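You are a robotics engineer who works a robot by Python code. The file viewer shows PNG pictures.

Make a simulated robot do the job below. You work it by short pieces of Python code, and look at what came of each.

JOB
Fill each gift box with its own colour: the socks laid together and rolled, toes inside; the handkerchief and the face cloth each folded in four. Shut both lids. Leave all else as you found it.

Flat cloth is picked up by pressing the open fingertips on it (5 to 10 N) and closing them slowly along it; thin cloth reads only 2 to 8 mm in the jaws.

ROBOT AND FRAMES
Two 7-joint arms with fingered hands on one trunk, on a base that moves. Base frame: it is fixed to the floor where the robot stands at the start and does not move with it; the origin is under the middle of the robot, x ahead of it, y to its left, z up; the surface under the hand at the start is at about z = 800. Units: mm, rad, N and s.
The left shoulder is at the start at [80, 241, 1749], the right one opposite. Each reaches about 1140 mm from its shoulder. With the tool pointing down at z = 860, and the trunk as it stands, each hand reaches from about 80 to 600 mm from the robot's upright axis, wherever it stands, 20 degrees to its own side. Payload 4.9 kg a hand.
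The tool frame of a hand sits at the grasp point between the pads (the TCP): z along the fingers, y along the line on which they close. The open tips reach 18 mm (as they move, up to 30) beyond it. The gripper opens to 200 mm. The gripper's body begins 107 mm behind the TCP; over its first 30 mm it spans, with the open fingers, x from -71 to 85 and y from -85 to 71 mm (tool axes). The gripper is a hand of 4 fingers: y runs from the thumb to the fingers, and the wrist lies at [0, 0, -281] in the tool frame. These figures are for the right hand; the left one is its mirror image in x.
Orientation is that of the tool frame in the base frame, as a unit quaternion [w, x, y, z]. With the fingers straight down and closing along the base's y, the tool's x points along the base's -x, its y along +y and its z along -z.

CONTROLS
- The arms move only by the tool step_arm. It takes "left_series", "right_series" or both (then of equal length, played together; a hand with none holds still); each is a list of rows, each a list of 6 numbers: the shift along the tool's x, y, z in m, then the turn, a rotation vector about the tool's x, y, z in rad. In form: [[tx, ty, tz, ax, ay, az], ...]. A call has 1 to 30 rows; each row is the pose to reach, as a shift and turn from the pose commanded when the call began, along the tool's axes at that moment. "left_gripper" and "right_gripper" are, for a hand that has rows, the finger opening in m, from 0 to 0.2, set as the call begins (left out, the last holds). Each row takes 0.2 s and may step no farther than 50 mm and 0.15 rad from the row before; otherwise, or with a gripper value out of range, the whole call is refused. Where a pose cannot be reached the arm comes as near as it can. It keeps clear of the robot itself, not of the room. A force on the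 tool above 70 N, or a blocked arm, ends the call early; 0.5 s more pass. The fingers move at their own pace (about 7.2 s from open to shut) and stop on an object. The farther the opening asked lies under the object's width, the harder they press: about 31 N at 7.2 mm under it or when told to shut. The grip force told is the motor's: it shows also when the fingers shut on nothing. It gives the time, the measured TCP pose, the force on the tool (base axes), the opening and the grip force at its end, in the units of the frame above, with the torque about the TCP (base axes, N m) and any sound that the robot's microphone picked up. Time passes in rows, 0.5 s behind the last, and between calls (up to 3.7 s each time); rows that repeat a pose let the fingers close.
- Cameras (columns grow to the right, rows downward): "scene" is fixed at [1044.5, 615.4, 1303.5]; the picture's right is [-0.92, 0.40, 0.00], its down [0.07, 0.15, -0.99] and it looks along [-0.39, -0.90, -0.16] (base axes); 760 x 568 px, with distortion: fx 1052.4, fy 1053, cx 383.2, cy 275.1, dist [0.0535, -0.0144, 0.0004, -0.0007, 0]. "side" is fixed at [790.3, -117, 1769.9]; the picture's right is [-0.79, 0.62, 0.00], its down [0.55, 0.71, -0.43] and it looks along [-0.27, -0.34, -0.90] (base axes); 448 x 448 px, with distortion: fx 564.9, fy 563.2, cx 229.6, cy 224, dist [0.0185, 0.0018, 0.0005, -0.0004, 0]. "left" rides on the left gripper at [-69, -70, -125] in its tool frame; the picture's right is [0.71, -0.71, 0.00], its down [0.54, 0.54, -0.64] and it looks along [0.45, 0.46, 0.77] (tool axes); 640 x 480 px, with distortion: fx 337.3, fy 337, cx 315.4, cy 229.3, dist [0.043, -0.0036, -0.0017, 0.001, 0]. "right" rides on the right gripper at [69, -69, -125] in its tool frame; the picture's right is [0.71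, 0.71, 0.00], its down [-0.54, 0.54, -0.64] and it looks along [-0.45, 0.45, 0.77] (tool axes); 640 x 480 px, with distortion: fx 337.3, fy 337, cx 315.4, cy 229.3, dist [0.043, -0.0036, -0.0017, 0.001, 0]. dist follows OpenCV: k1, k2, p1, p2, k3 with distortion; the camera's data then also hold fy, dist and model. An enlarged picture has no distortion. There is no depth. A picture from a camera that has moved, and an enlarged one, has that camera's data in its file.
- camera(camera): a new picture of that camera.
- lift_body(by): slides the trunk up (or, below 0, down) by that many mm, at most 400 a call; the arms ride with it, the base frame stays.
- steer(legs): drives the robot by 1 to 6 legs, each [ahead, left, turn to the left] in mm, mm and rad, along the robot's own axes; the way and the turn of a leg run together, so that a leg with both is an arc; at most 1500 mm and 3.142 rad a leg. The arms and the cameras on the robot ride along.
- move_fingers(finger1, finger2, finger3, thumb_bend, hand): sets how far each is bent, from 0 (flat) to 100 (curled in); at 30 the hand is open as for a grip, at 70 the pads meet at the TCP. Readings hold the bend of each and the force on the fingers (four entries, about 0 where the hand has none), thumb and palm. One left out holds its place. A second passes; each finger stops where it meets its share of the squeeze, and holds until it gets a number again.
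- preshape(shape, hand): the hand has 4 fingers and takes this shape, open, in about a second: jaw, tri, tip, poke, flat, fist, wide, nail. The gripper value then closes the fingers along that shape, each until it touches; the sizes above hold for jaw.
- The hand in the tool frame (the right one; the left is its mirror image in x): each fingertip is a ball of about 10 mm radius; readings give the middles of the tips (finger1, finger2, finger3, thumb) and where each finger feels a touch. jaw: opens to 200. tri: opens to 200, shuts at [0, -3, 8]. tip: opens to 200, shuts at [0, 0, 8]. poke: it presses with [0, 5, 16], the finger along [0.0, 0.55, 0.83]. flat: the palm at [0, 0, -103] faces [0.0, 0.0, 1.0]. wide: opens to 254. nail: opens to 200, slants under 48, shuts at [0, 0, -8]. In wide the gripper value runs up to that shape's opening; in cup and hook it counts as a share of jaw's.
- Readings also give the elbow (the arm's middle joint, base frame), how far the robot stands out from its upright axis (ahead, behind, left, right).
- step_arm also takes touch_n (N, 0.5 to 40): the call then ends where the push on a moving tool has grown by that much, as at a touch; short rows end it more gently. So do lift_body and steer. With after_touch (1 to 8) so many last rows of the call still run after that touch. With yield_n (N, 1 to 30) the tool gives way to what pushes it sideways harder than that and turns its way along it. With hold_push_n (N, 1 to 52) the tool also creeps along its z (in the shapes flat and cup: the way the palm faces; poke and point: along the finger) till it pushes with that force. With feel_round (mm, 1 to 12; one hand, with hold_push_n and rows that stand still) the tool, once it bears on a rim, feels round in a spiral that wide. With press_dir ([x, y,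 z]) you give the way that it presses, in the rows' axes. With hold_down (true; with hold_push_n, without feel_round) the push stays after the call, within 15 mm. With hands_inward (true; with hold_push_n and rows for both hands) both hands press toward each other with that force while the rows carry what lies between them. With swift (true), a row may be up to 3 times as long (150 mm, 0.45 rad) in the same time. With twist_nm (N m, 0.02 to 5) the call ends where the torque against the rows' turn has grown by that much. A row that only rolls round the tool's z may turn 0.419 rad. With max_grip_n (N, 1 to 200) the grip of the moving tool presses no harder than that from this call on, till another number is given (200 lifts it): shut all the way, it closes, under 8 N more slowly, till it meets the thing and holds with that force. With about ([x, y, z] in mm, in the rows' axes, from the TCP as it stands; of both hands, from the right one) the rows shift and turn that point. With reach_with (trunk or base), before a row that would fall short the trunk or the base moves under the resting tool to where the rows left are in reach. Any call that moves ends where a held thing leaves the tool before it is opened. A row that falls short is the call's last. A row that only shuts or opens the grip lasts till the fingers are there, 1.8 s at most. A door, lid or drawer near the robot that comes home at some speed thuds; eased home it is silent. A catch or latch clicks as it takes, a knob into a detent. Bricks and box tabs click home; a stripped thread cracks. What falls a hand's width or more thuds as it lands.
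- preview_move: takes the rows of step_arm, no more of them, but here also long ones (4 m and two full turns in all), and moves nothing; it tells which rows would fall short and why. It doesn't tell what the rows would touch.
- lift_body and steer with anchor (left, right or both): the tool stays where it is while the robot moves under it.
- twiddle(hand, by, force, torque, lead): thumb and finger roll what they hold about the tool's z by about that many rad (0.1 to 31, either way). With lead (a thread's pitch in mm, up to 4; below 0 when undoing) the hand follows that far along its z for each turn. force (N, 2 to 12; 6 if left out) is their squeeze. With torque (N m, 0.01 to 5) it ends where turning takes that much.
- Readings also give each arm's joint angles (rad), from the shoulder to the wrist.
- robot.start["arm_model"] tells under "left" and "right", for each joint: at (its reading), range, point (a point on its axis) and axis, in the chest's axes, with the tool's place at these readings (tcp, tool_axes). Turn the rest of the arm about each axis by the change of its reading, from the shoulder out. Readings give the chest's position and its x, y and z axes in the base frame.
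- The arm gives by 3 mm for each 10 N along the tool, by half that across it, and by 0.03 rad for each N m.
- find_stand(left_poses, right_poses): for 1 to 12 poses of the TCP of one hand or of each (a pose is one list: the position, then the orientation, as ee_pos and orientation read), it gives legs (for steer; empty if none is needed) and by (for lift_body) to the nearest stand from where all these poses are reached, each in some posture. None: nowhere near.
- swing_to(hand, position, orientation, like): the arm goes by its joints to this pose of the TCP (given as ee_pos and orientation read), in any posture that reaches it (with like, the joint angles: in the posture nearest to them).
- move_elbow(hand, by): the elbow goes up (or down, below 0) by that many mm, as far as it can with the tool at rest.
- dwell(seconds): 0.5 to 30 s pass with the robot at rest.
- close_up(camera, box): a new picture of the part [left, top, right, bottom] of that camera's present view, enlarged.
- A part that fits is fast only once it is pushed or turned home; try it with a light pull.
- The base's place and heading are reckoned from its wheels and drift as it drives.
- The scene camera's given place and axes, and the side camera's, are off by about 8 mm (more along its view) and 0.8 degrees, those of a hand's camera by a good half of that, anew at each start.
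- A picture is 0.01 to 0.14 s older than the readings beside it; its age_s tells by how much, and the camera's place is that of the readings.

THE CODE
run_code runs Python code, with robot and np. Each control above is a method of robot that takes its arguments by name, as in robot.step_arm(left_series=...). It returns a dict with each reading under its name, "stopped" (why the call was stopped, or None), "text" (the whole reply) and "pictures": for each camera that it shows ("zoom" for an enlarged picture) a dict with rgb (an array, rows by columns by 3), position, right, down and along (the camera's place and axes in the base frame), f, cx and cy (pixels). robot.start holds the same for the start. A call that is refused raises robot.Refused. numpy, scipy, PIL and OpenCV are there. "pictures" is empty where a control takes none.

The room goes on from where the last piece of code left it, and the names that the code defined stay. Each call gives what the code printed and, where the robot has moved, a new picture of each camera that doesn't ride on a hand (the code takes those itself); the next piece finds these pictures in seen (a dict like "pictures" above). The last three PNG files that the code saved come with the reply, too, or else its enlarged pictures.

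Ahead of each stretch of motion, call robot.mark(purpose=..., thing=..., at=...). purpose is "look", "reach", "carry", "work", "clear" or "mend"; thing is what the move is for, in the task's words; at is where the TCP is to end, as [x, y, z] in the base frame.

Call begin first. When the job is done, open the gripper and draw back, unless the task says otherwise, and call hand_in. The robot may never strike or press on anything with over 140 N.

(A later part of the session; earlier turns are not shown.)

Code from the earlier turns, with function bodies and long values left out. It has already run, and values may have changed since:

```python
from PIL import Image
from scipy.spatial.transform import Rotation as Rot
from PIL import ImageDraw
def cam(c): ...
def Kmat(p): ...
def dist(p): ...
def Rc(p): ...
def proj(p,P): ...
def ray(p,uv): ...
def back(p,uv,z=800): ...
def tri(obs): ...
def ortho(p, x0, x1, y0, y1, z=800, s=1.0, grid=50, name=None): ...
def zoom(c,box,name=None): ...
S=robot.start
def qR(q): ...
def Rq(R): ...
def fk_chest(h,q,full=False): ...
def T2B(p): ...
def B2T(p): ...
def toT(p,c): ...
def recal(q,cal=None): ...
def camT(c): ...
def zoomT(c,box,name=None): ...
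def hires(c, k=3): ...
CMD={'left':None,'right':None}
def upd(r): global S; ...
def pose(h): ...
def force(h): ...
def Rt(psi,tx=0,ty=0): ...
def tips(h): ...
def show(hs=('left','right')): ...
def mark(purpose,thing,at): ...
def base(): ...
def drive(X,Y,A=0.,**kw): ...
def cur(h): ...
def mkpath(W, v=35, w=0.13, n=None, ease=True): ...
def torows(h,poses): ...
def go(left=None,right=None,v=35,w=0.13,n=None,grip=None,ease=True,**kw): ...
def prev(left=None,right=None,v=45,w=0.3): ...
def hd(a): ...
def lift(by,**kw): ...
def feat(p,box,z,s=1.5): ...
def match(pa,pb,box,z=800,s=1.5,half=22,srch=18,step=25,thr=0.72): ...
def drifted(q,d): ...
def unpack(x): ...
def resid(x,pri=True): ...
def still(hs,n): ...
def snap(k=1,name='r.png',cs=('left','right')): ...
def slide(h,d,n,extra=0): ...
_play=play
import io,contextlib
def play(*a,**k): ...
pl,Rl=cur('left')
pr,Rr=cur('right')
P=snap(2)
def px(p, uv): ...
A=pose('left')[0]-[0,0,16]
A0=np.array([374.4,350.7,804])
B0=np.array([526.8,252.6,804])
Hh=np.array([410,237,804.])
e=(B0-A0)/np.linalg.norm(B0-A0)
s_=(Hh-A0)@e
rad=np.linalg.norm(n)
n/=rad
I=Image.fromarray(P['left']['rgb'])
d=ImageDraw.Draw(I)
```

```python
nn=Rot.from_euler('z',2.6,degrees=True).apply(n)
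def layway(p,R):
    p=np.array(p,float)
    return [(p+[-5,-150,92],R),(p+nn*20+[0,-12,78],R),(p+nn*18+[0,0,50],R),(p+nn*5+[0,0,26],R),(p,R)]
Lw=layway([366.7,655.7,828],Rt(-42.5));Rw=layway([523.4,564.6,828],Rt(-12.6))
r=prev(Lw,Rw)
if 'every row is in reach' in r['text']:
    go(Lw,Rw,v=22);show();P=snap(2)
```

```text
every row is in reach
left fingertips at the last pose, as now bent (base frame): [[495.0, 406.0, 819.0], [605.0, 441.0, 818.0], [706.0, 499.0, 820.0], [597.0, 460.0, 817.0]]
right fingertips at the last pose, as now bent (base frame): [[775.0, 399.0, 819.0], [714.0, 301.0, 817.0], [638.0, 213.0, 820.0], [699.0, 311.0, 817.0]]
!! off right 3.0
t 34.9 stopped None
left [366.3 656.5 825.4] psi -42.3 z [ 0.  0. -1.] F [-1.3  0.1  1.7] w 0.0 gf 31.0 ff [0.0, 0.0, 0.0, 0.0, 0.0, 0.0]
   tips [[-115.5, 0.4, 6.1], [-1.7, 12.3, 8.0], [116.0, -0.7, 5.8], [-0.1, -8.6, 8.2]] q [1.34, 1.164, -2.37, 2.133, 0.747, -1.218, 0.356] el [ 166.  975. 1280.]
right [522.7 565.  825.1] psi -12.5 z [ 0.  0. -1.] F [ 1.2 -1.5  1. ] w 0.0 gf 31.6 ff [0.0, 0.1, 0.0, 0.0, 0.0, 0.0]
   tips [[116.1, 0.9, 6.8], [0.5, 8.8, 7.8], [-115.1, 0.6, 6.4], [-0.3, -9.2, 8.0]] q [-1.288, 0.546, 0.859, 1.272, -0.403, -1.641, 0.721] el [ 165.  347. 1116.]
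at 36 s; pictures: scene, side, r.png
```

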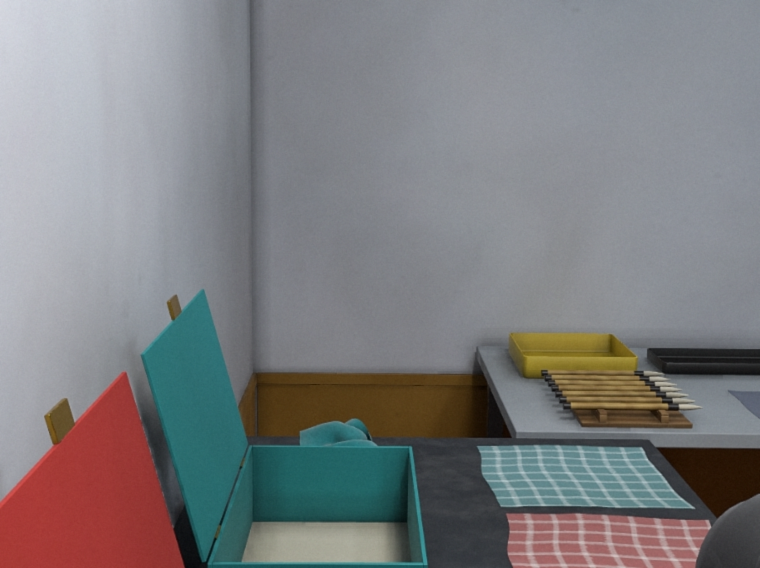

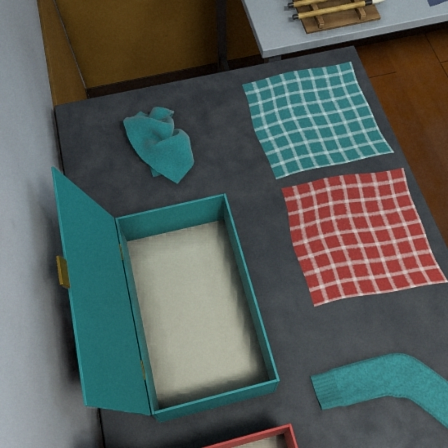

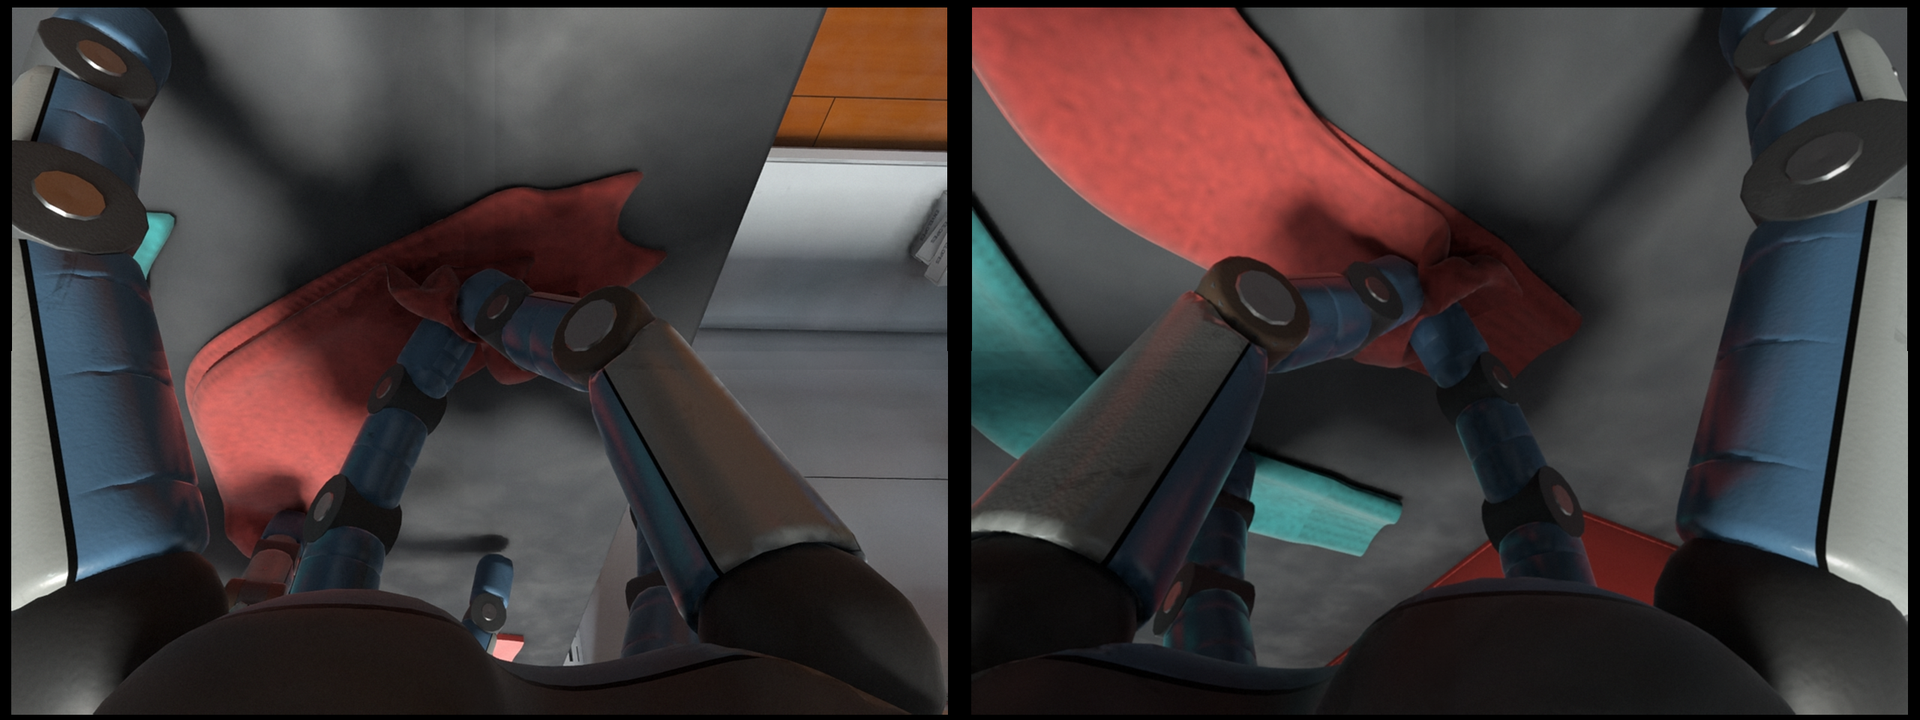

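```python
def cur(h):
    p,R=pose(h);F=force(h);Ft=R.T@F
    if np.linalg.norm(F)>4.0: pc=p-R@(Ft*np.array([.15,.15,.3]))
    else: pc=p
    if CMD[h] is not None:
        lim=1.5 if np.linalg.norm(F)<=4 else 4
        if np.linalg.norm(CMD[h][0]-pc)<lim and Rot.from_matrix(CMD[h][1].T@R).magnitude()<0.012: return CMD[h]
    return pc,R
mark('clear','red sock',[354,668,900])
r=play({'left':slide('left',-hd(-50)*19,7,1),'right':slide('right',hd(-8)*19,7,1)},grip={'left':44,'right':44})
show();Pa=snap(1,'a.png')
mark('reach','teal sock',[356,506,833])
pl,Rl=cur('left');pr,Rr=cur('right')
go([(pl+[0,0,30],Rl),([355,640,900],Rt(-42))],[(pr+[0,0,30],Rr),([545,540,900],Rt(-11))],v=25)
show();P=snap(2)
a=ortho(P['left'],250,650,400,760,z=808,s=2.4,grid=25);b=ortho(P['right'],250,650,400,760,z=808,s=2.4,grid=25)
Image.fromarray(np.hstack([a,b])).save('o.png')
```

```text
t 38.0 stopped None
left [354.1 670.8 825.6] psi -42.3 z [ 0.  0. -1.] F [-1.3 -0.7  0.6] w 42.5 gf 0.0 ff [0.0, 0.1, 0.0, 0.1, 0.0, 0.1]
   tips [[-142.4, -0.1, -9.5], [0.1, 30.9, 8.2], [145.5, -0.1, -12.8], [-0.4, -31.8, 8.2]] q [1.379, 1.189, -2.398, 2.149, 0.737, -1.196, 0.342] el [ 151.  983. 1289.]
right [541.  562.5 824.7] psi -12.5 z [-0. -0. -1.] F [ 1.  -0.1 -1.9] w 43.6 gf 0.0 ff [0.1, 0.0, 0.0, 0.1, 0.0, 0.0]
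   tips [[146.3, -0.4, -12.6], [-0.9, 31.8, 8.1], [-145.4, 1.0, -13.2], [0.6, -32.0, 7.9]] q [-1.237, 0.576, 0.846, 1.223, -0.419, -1.623, 0.698] el [ 180.  353. 1123.]
t 39.8 stopped None
left [354.5 639.9 900.3] psi -42.3 z [ 0.  0. -1.] F [-1.2  0.7 -0.1] w 42.5 gf 0.0 ff [0.0, 0.0, 0.0, 0.0, 0.1, 0.1]
   tips [[-143.5, -0.8, -11.1], [0.1, 30.9, 8.2], [145.5, -0.1, -12.8], [-0.4, -31.8, 8.2]] q [1.337, 1.237, -2.3, 2.313, 0.808, -1.326, 0.438] el [ 172.  988. 1311.]
right [545.6 539.9 899.6] psi -11.1 z [-0. -0. -1.] F [ 1.9 -0.8 -2.1] w 43.6 gf 0.0 ff [0.1, 0.1, 0.1, 0.0, 0.0, 0.0]
   tips [[146.3, -0.4, -12.6], [-0.9, 31.8, 8.1], [-145.4, 1.0, -13.2], [0.6, -32.0, 7.9]] q [-1.257, 0.579, 0.85, 1.417, -0.436, -1.805, 0.611] el [ 175.  356. 1124.]
at 40 s; pictures: scene, side, a.png, r.png, o.png
```

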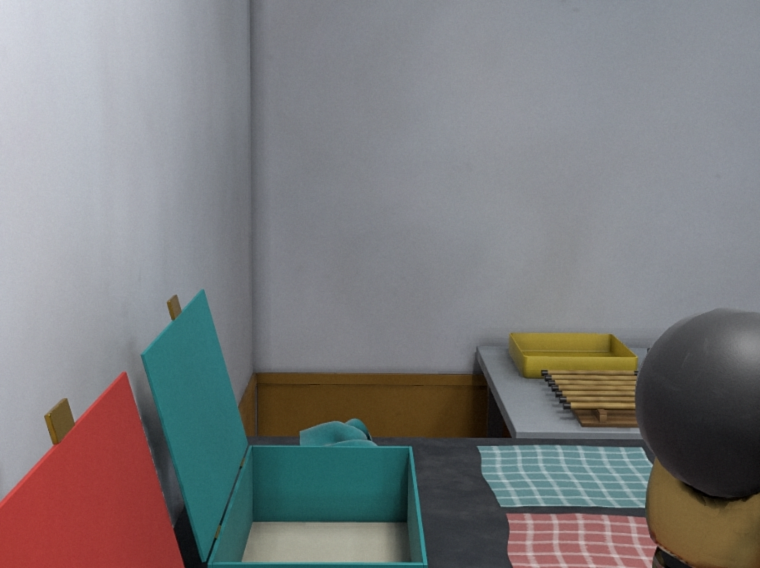

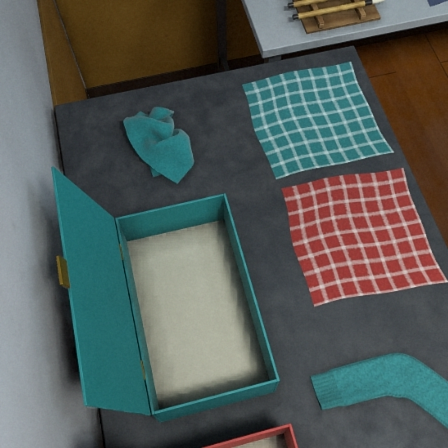

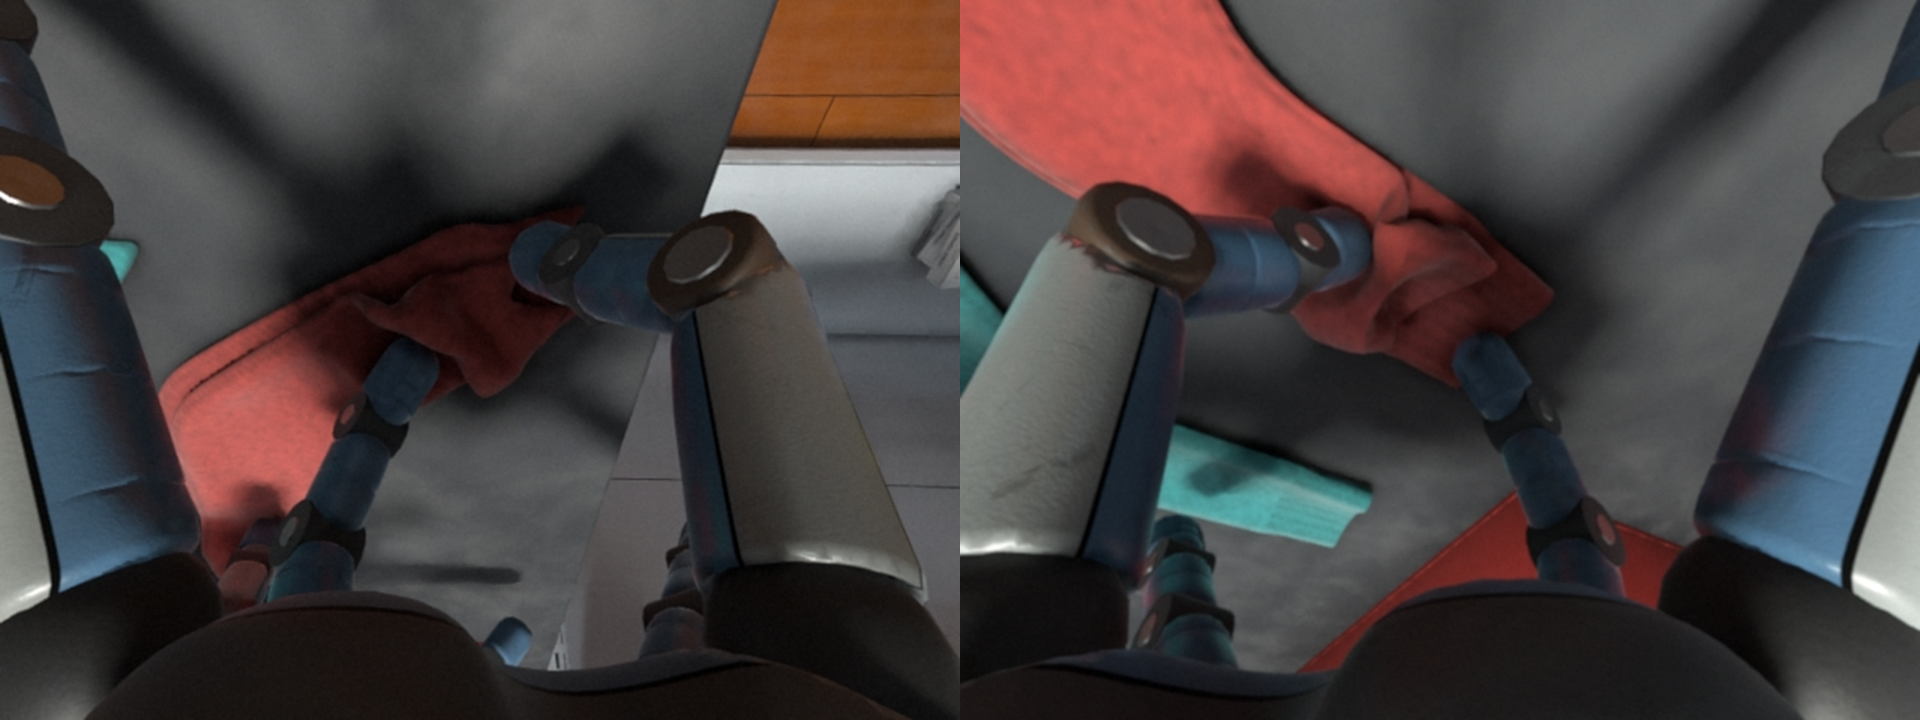

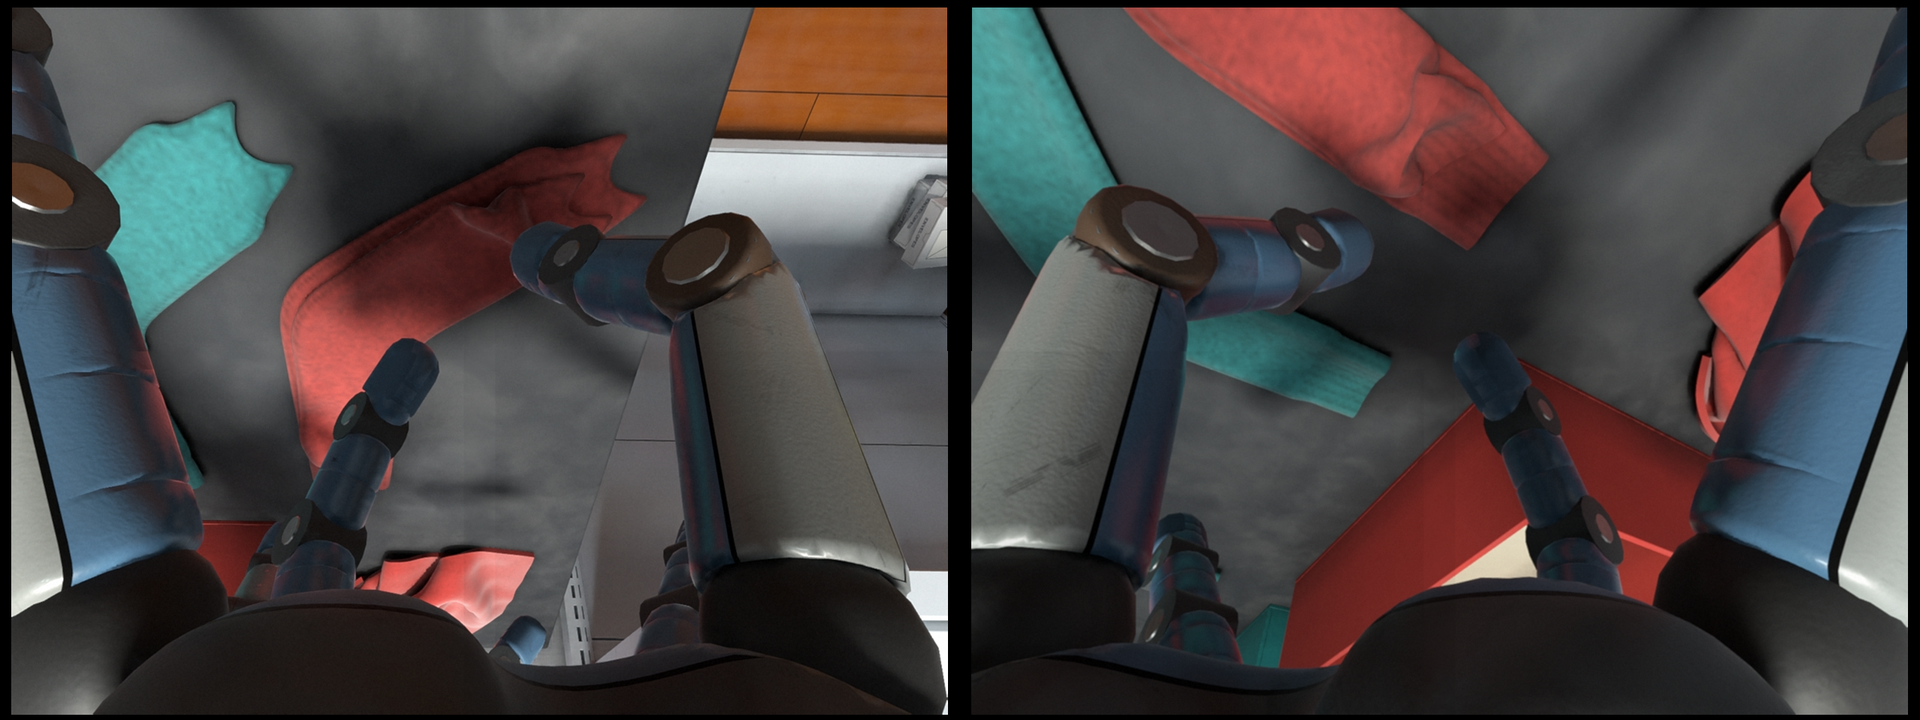

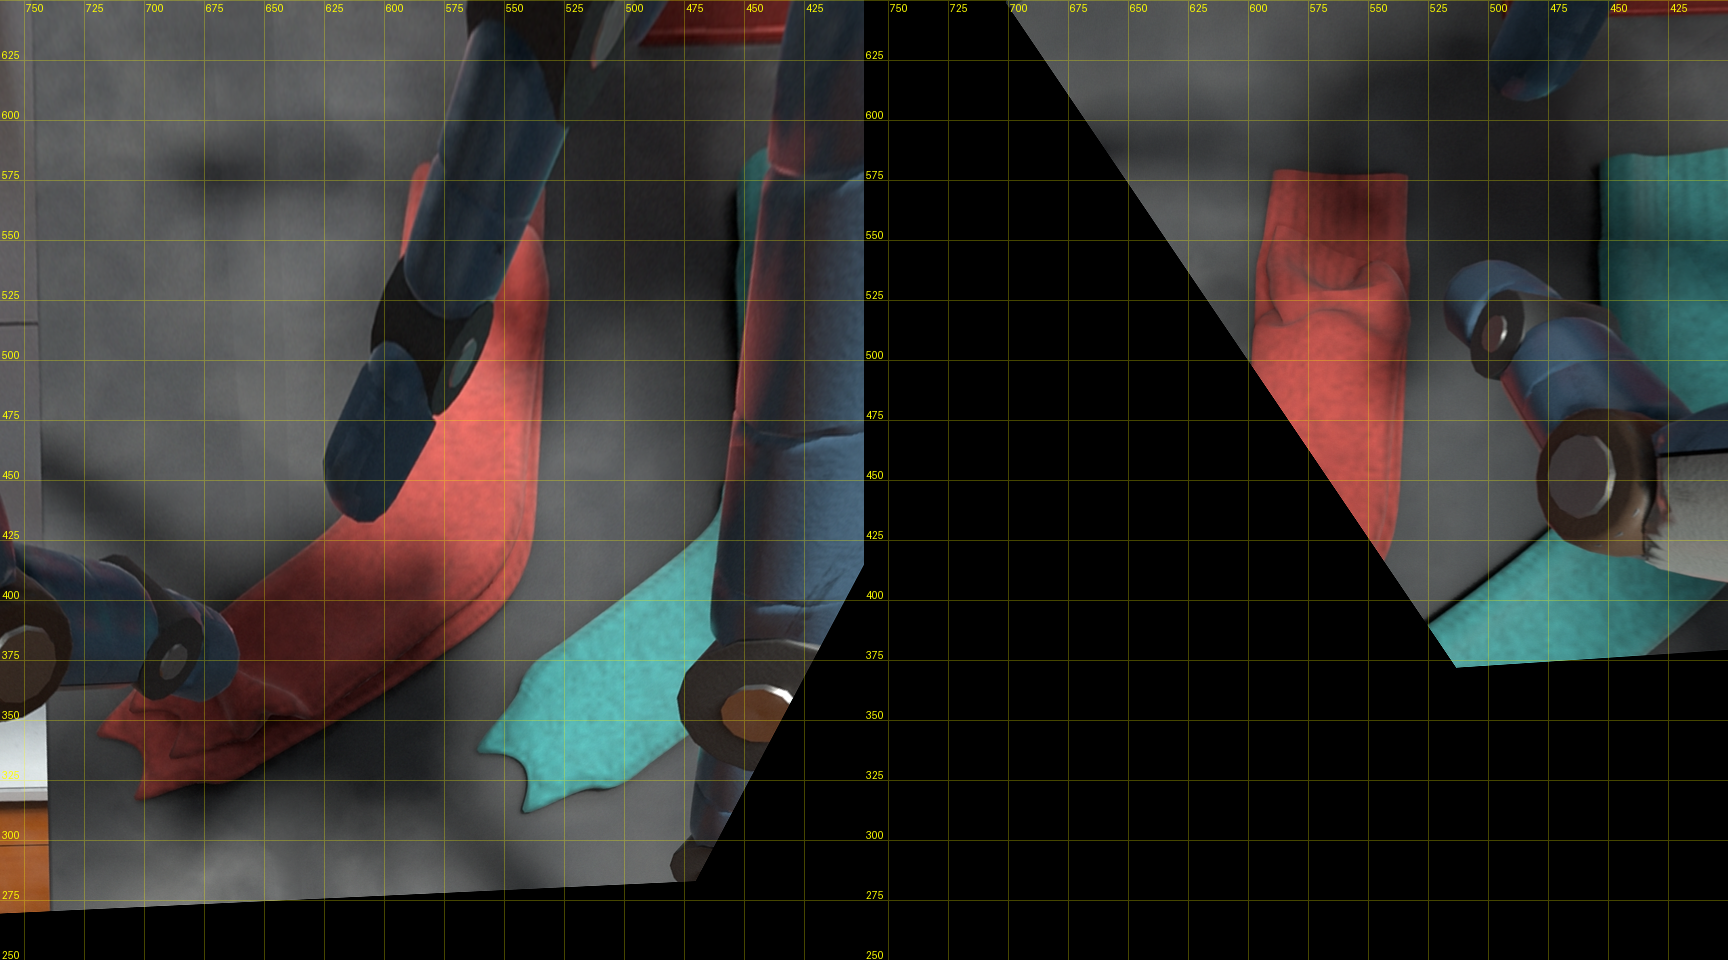

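```python
go([([355,560,895],Rt(-41)),([356,506,862],Rt(-40))],[([548,470,895],Rt(-13)),([548,418,862],Rt(-14))],v=30,grip={'left':36,'right':36})
show();P=snap(2)
a=ortho(P['left'],250,650,300,660,z=804,s=2.4,grid=25);b=ortho(P['right'],250,650,240,600,z=806,s=2.4,grid=25)
Image.fromarray(np.hstack([a,b])).save('o.png')
```

```text
t 41.6 stopped None
left [355.7 505.7 862.1] psi -40.0 z [-0.  0. -1.] F [-0.7  0.   0. ] w 35.6 gf 0.1 ff [0.0, 0.0, 0.1, 0.0, 0.1, 0.0]
   tips [[-145.3, 0.2, -13.3], [0.1, 26.1, 8.4], [145.3, -0.5, -12.9], [-0.6, -27.9, 7.4]] q [1.093, 0.981, -2.265, 2.217, 0.695, -1.484, 0.661] el [ 241.  896. 1213.]
right [547.8 417.6 862.1] psi -14.2 z [-0.01 -0.   -1.  ] F [ 0.3  1.8 -0.2] w 37.4 gf 0.0 ff [0.0, 0.0, 0.0, 0.1, 0.1, 0.1]
   tips [[146.3, -0.4, -12.6], [-0.5, 26.9, 8.0], [-145.4, 1.0, -13.2], [0.2, -27.9, 7.7]] q [-1.258, 0.396, 0.948, 1.595, -0.326, -1.822, 0.539] el [ 157.  286. 1081.]
at 42 s; pictures: scene, side, r.png, o.png
```

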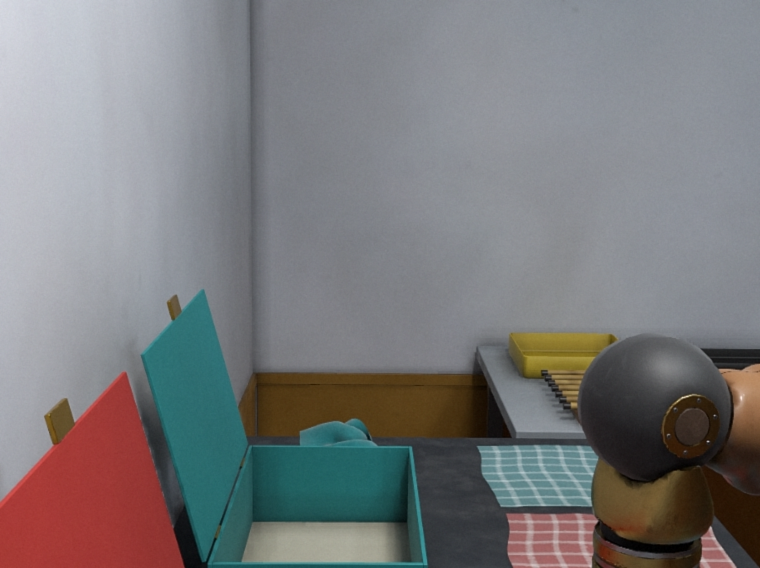

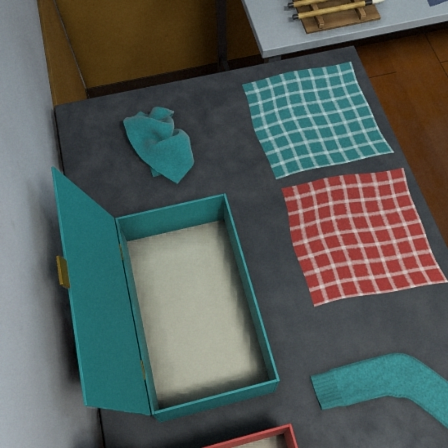

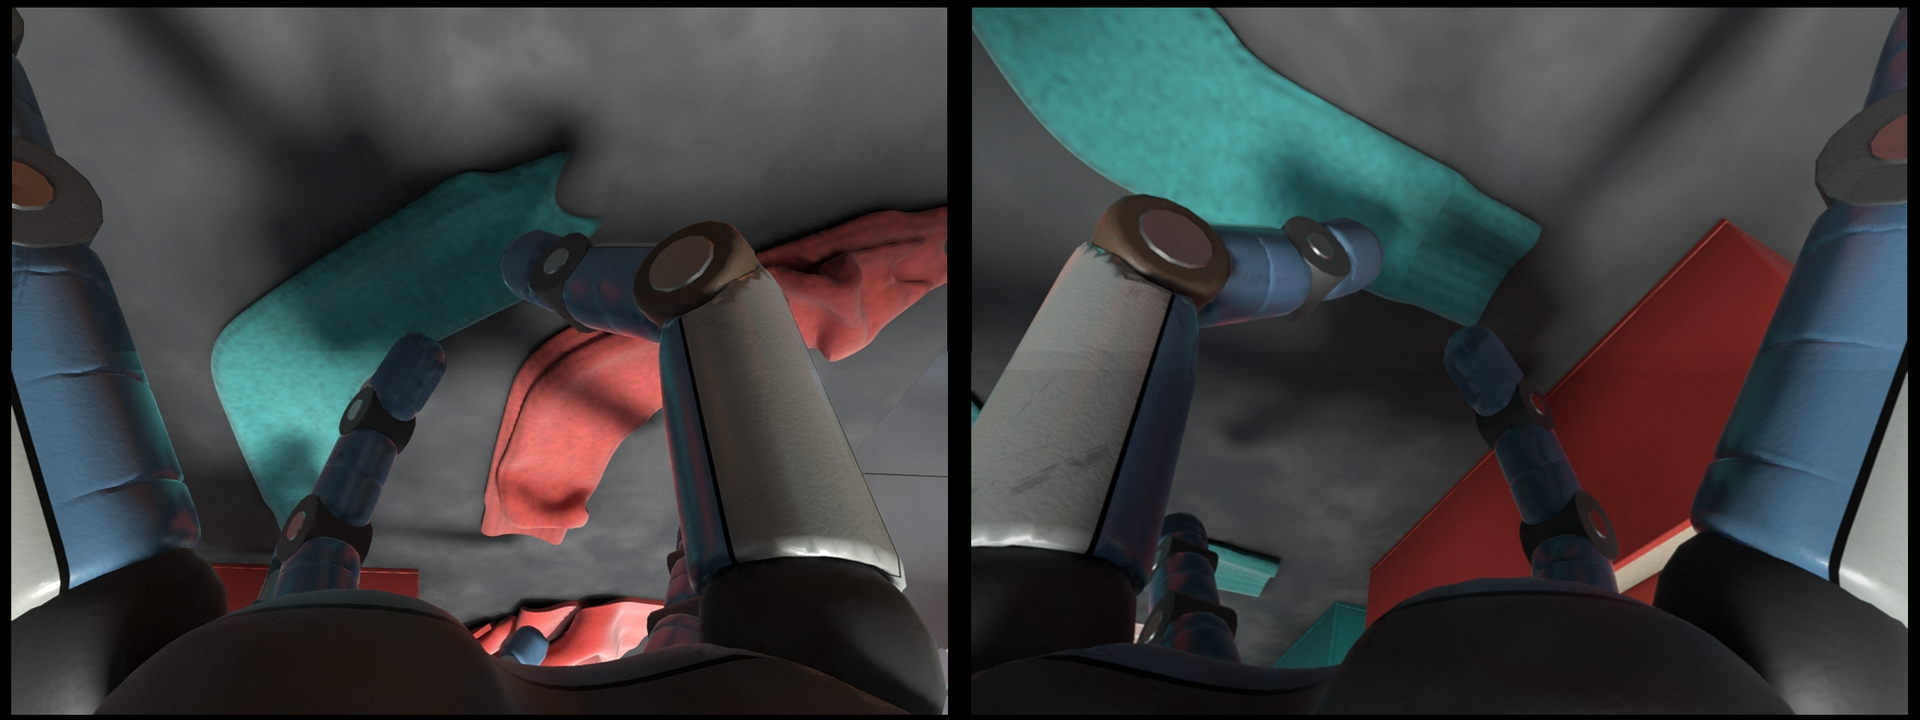

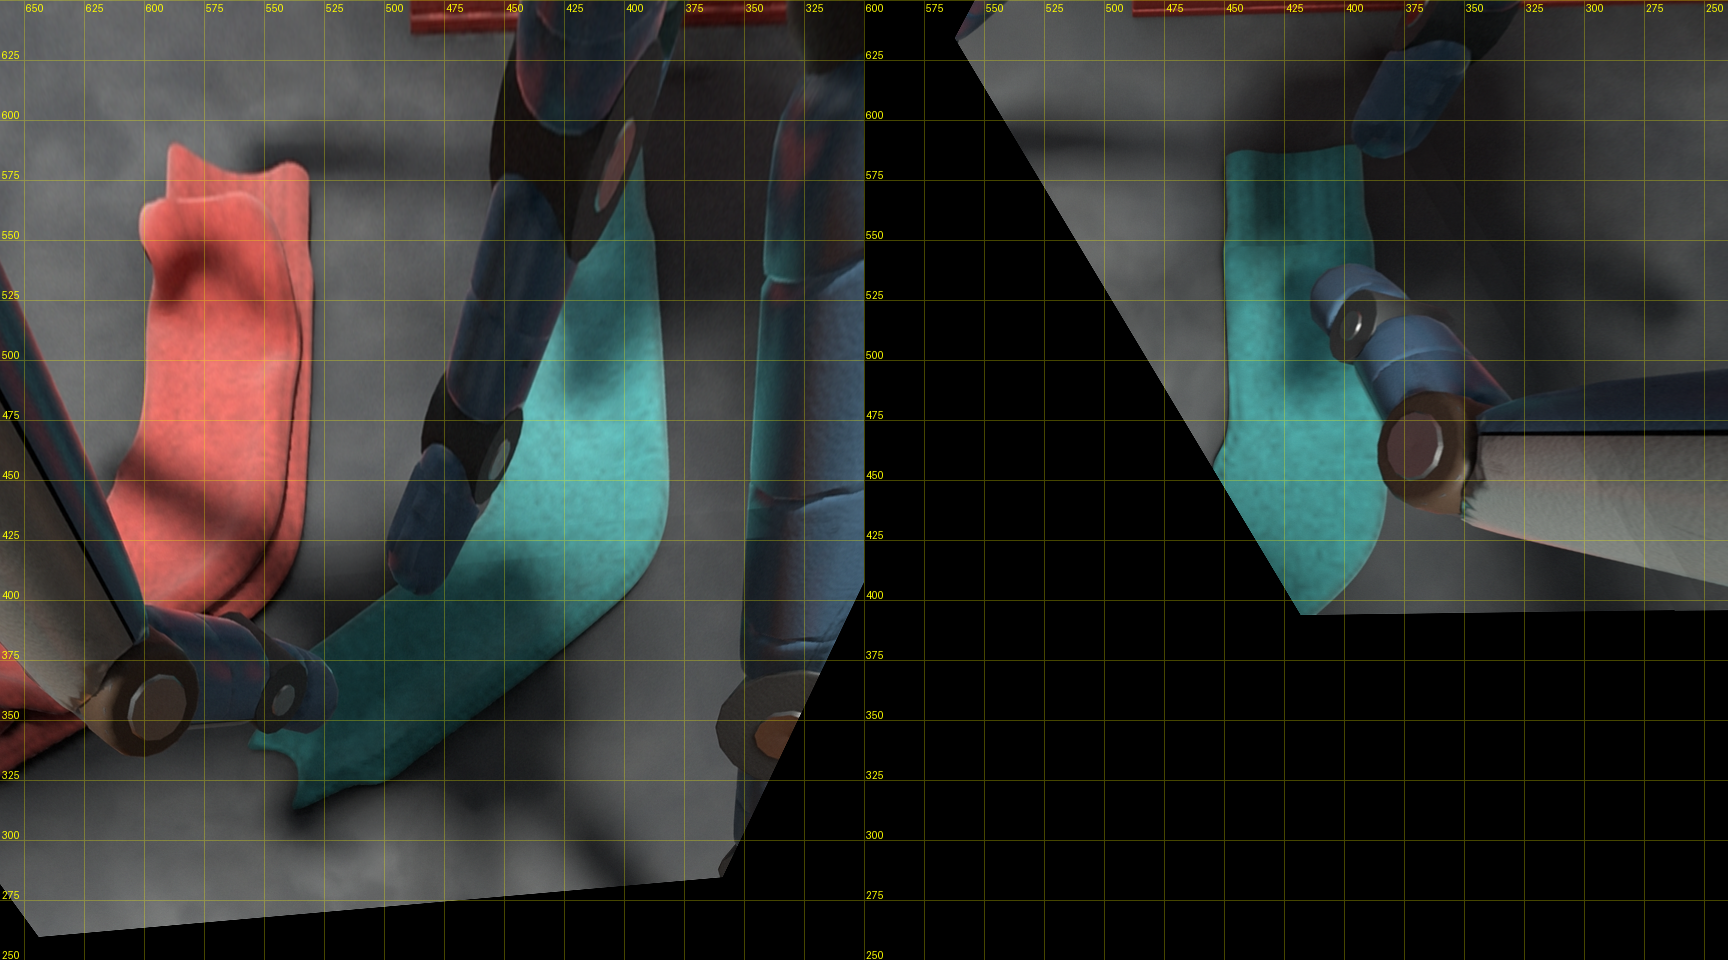

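```python
go([([357,505,832],Rt(-40,0,3))],[([545,420,832],Rt(-14,0,3))],v=20)
play(still(['left','right'],7),hold_push_n=7);show()
r=play({'left':slide('left',hd(-40)*15,5,3),'right':slide('right',-hd(-14)*15,5,3)},grip={'left':0,'right':0},hold_push_n=7)
show()
GL,GR=pose('left')[0],pose('right')[0]
mark('carry','teal sock',GL+[9.5,-307,3])
go([(GL+[0,0,35],Rt(-40,0,3)),(GL+[0,-30,88],Rt(-40,0,1))],[(GR+[0,0,35],Rt(-14,0,3)),(GR+[0,-30,88],Rt(-14,0,1))],v=20)
show();P=snap(1)
```

```text
t 44.8 stopped None
left [357.  505.  820.4] psi -40.0 z [ 0.03  0.04 -1.  ] F [0.2 0.8 7.3] w 36.0 gf 0.0 ff [0.1, 0.1, 0.0, 0.0, 0.0, 0.0]
   tips [[-145.3, 0.2, -13.3], [0.7, 27.6, 7.6], [145.3, -0.5, -12.9], [-0.7, -26.7, 7.5]] q [1.07, 0.941, -2.325, 2.135, 0.595, -1.449, 0.681] el [ 241.  882. 1198.]
right [544.2 421.1 820.3] psi -14.1 z [ 0.01  0.05 -1.  ] F [-0.2 -0.1  5.7] w 36.7 gf 0.0 ff [0.0, 0.0, 0.0, 0.0, 0.1, 0.1]
   tips [[146.3, -0.4, -12.6], [-0.5, 26.9, 8.0], [-145.4, 1.0, -13.2], [0.5, -27.6, 7.7]] q [-1.276, 0.349, 0.969, 1.543, -0.246, -1.714, 0.565] el [ 149.  268. 1072.]
t 46.9 stopped None
left [368.4 495.  821.2] psi -40.0 z [ 0.03  0.04 -1.  ] F [ 0.2 -1.   5.6] w 0.0 gf 31.7 ff [0.0, 0.0, 0.0, 0.0, 0.1, 0.0]
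   tips [[-137.5, 0.0, -5.9], [0.6, 10.3, 7.7], [137.7, -0.2, -6.8], [0.7, -9.2, 9.5]] q [1.04, 0.927, -2.288, 2.112, 0.611, -1.459, 0.672] el [ 249.  874. 1194.]
right [530.6 424.7 820.9] psi -14.1 z [ 0.01  0.05 -1.  ] F [1.7 1.4 7.2] w 0.0 gf 31.3 ff [0.0, 0.1, 0.1, 0.0, 0.0, 0.0]
   tips [[135.9, -0.5, -4.8], [-0.4, 11.0, 8.5], [-136.0, -0.3, -5.3], [0.0, -8.5, 7.4]] q [-1.314, 0.319, 0.969, 1.576, -0.223, -1.724, 0.6] el [ 141.  259. 1067.]
t 49.0 stopped None
left [368.3 465.  909.1] psi -40.0 z [ 0.02  0.02 -1.  ] F [0.3 0.3 0. ] w 0.0 gf 30.5 ff [0.0, 0.0, 0.1, 0.1, 0.0, 0.0]
   tips [[-115.5, -0.3, 6.2], [0.6, 10.3, 7.7], [116.5, -0.2, 6.7], [0.7, -9.2, 9.5]] q [0.977, 0.932, -2.129, 2.262, 0.728, -1.642, 0.726] el [ 272.  863. 1200.]
right [530.4 394.4 908.6] psi -13.9 z [ 0.    0.01 -1.  ] F [ 1.4 -0.2 -1.2] w 0.0 gf 31.2 ff [0.0, 0.0, 0.0, 0.1, 0.1, 0.0]
   tips [[114.8, 0.6, 6.3], [-0.4, 11.0, 8.5], [-116.1, -0.2, 6.2], [0.2, -7.7, 9.2]] q [-1.269, 0.34, 0.923, 1.766, -0.279, -1.951, 0.536] el [ 148.  265. 1071.]
at 49 s; pictures: scene, side, r.png
```

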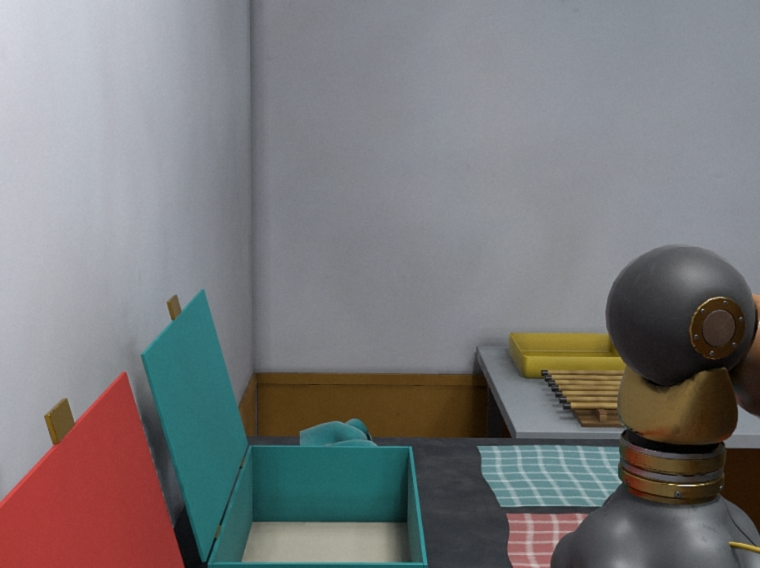

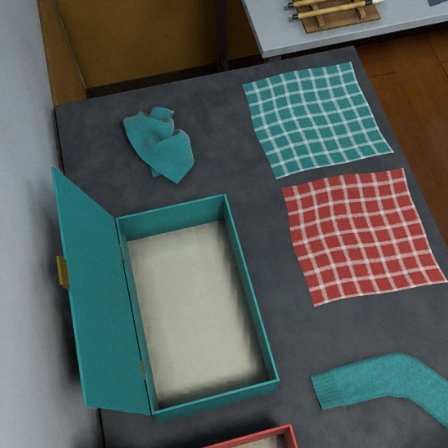

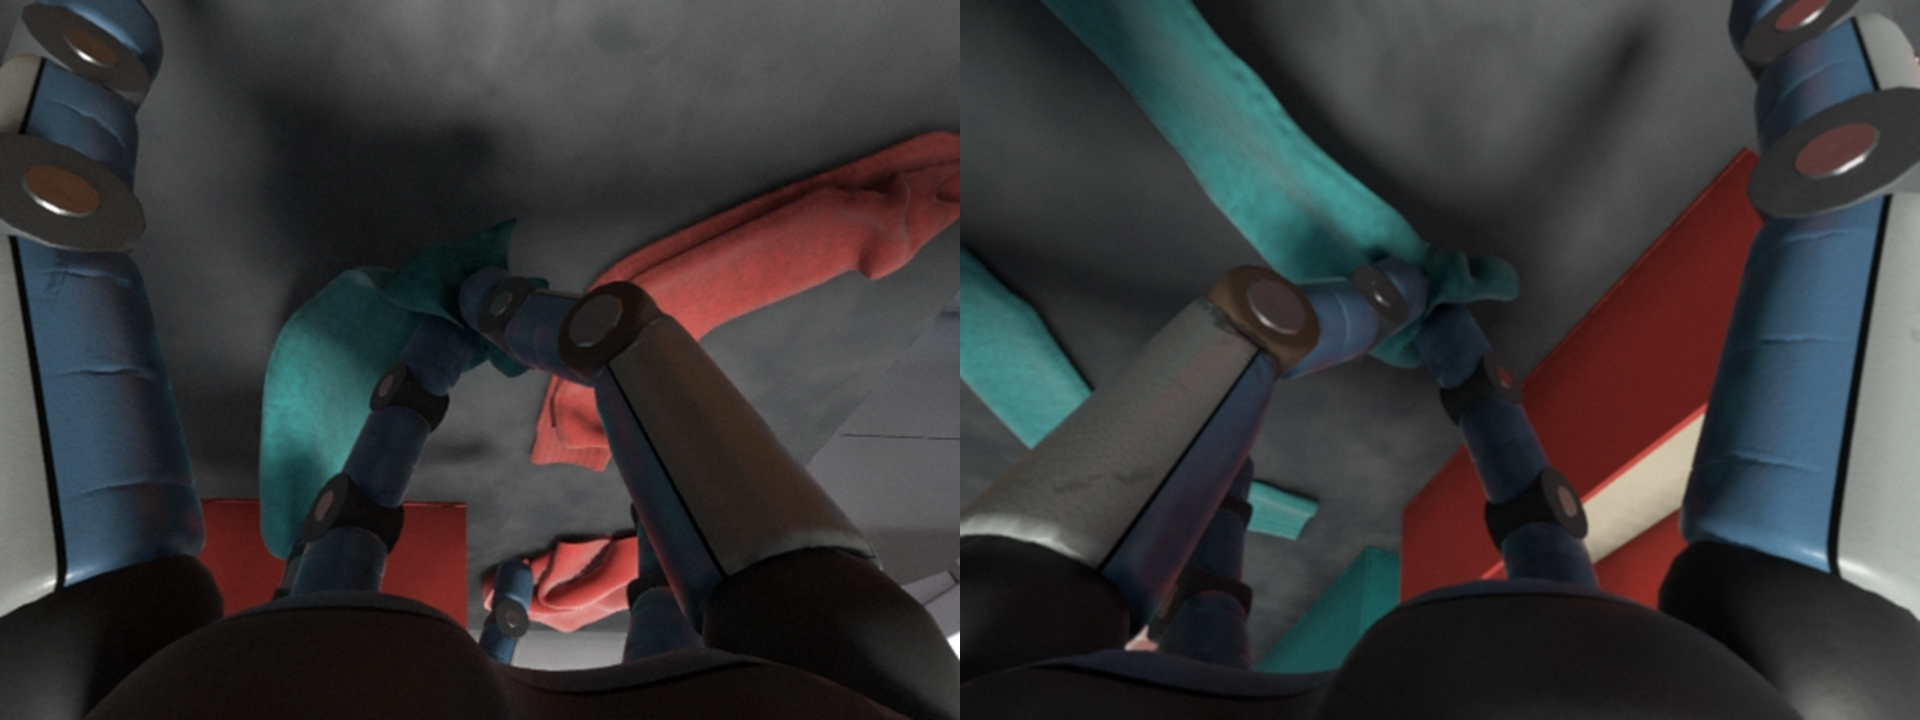

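```python
nn=hd(-24-90-2)
def layway(p,R):
    p=np.array(p,float)
    return [(p+[-5,110,92],R),(p+nn*22+[0,10,82],R),(p+nn*26+[0,0,55],R),(p+nn*8+[0,0,30],R),(p,R)]
tl=GL+[9.5,-307,0];tr=GR+[7.5,-313,0];tl[2]=tr[2]=823.5
Lw=layway(tl,Rt(-41.8));Rw=layway(tr,Rt(-15.8))
r=prev(Lw,Rw)
if 'every row is in reach' in r['text']:
    go(Lw,Rw,v=24);show();P=snap(2)
```

```text
left hand would fall short: row 5, 6, 7, 8, 9, 10 (row 5: the arm would meet the other arm; short by 36.0 mm and 0.0 rad; the last pose is in reach with the trunk moved by 150.0 mm; with reach_with the robot looks for a place from which the rows are in reach)
left fingertips at the last pose, as now bent (base frame): [[317.0, -27.0, 815.0], [426.0, 11.0, 814.0], [527.0, 68.0, 816.0], [418.0, 28.0, 813.0]]
right fingertips at the last pose, as now bent (base frame): [[611.0, -27.0, 817.0], [546.0, -122.0, 814.0], [464.0, -205.0, 817.0], [532.0, -110.0, 814.0]]
at 49 s; pictures: scene, side
```

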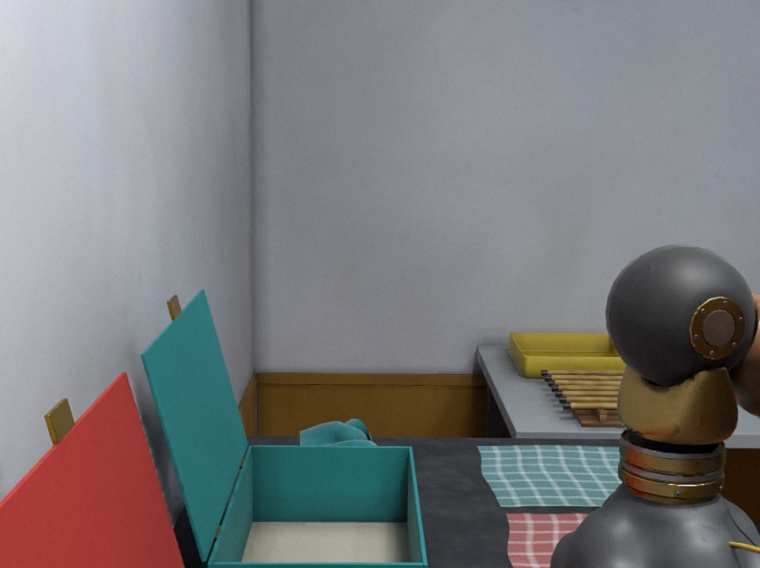

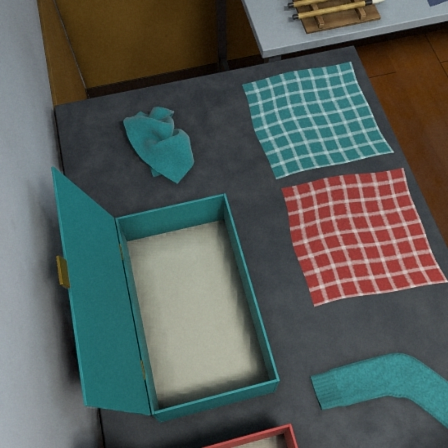

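```python
def layway2(p,psi,tx):
    p=np.array(p,float);out=[]
    for i,d in enumerate([np.array([-5,110,92]),nn*22+[0,10,82],nn*26+[0,0,55],nn*8+[0,0,30],np.zeros(3)]):
        R=Rt(psi,tx*(0.8 if i==0 else 1))
        out.append((p+d+[0,0,-8]-R[:,2]*8,R))
    return out
for lx in [-10,-18,-26]:
    print(lx);r=prev(layway2(tl,-41.8,lx),layway2(tr,-15.8,0))
print(r.keys())
```

```text
-10
left hand would fall short: row 6, 7, 8, 9 (row 6: the arm would meet the other arm; short by 36.0 mm and 0.0 rad; the last pose is in reach with the trunk moved by 150.0 mm; with reach_with the robot looks for a place from which the rows are in reach)
left fingertips at the last pose, as now bent (base frame): [[317.0, -27.0, 815.0], [426.0, 11.0, 815.0], [527.0, 68.0, 816.0], [418.0, 28.0, 811.0]]
right fingertips at the last pose, as now bent (base frame): [[611.0, -27.0, 817.0], [546.0, -122.0, 814.0], [464.0, -205.0, 817.0], [532.0, -110.0, 814.0]]
-18
left hand would fall short: row 6, 7, 8, 9, 10 (row 6: the arm would meet the other arm; short by 25.0 mm and 0.017 rad; the last pose is in reach with the trunk moved by 150.0 mm; with reach_with the robot looks for a place from which the rows are in reach)
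left fingertips at the last pose, as now bent (base frame): [[316.0, -27.0, 815.0], [425.0, 11.0, 817.0], [527.0, 68.0, 816.0], [418.0, 27.0, 810.0]]
right fingertips at the last pose, as now bent (base frame): [[611.0, -27.0, 817.0], [546.0, -122.0, 814.0], [464.0, -205.0, 817.0], [532.0, -110.0, 814.0]]
-26
left hand would fall short: row 6, 7, 8 (row 6: the arm would meet the other arm; short by 32.0 mm and 0.017 rad; the last pose is in reach with the trunk moved by 100.0 mm; with reach_with the robot looks for a place from which the rows are in reach)
left fingertips at the last pose, as now bent (base frame): [[316.0, -27.0, 815.0], [425.0, 12.0, 818.0], [527.0, 68.0, 816.0], [418.0, 27.0, 809.0]]
right fingertips at the last pose, as now bent (base frame): [[611.0, -27.0, 817.0], [546.0, -122.0, 814.0], [464.0, -205.0, 817.0], [532.0, -110.0, 814.0]]
dict_keys(['stopped', 'text', 'left hand would fall short', 'left fingertips at the last pose, as now bent (base frame)', 'right fingertips at the last pose, as now bent (base frame)', 'pictures'])
at 49 s; pictures: scene, side
```

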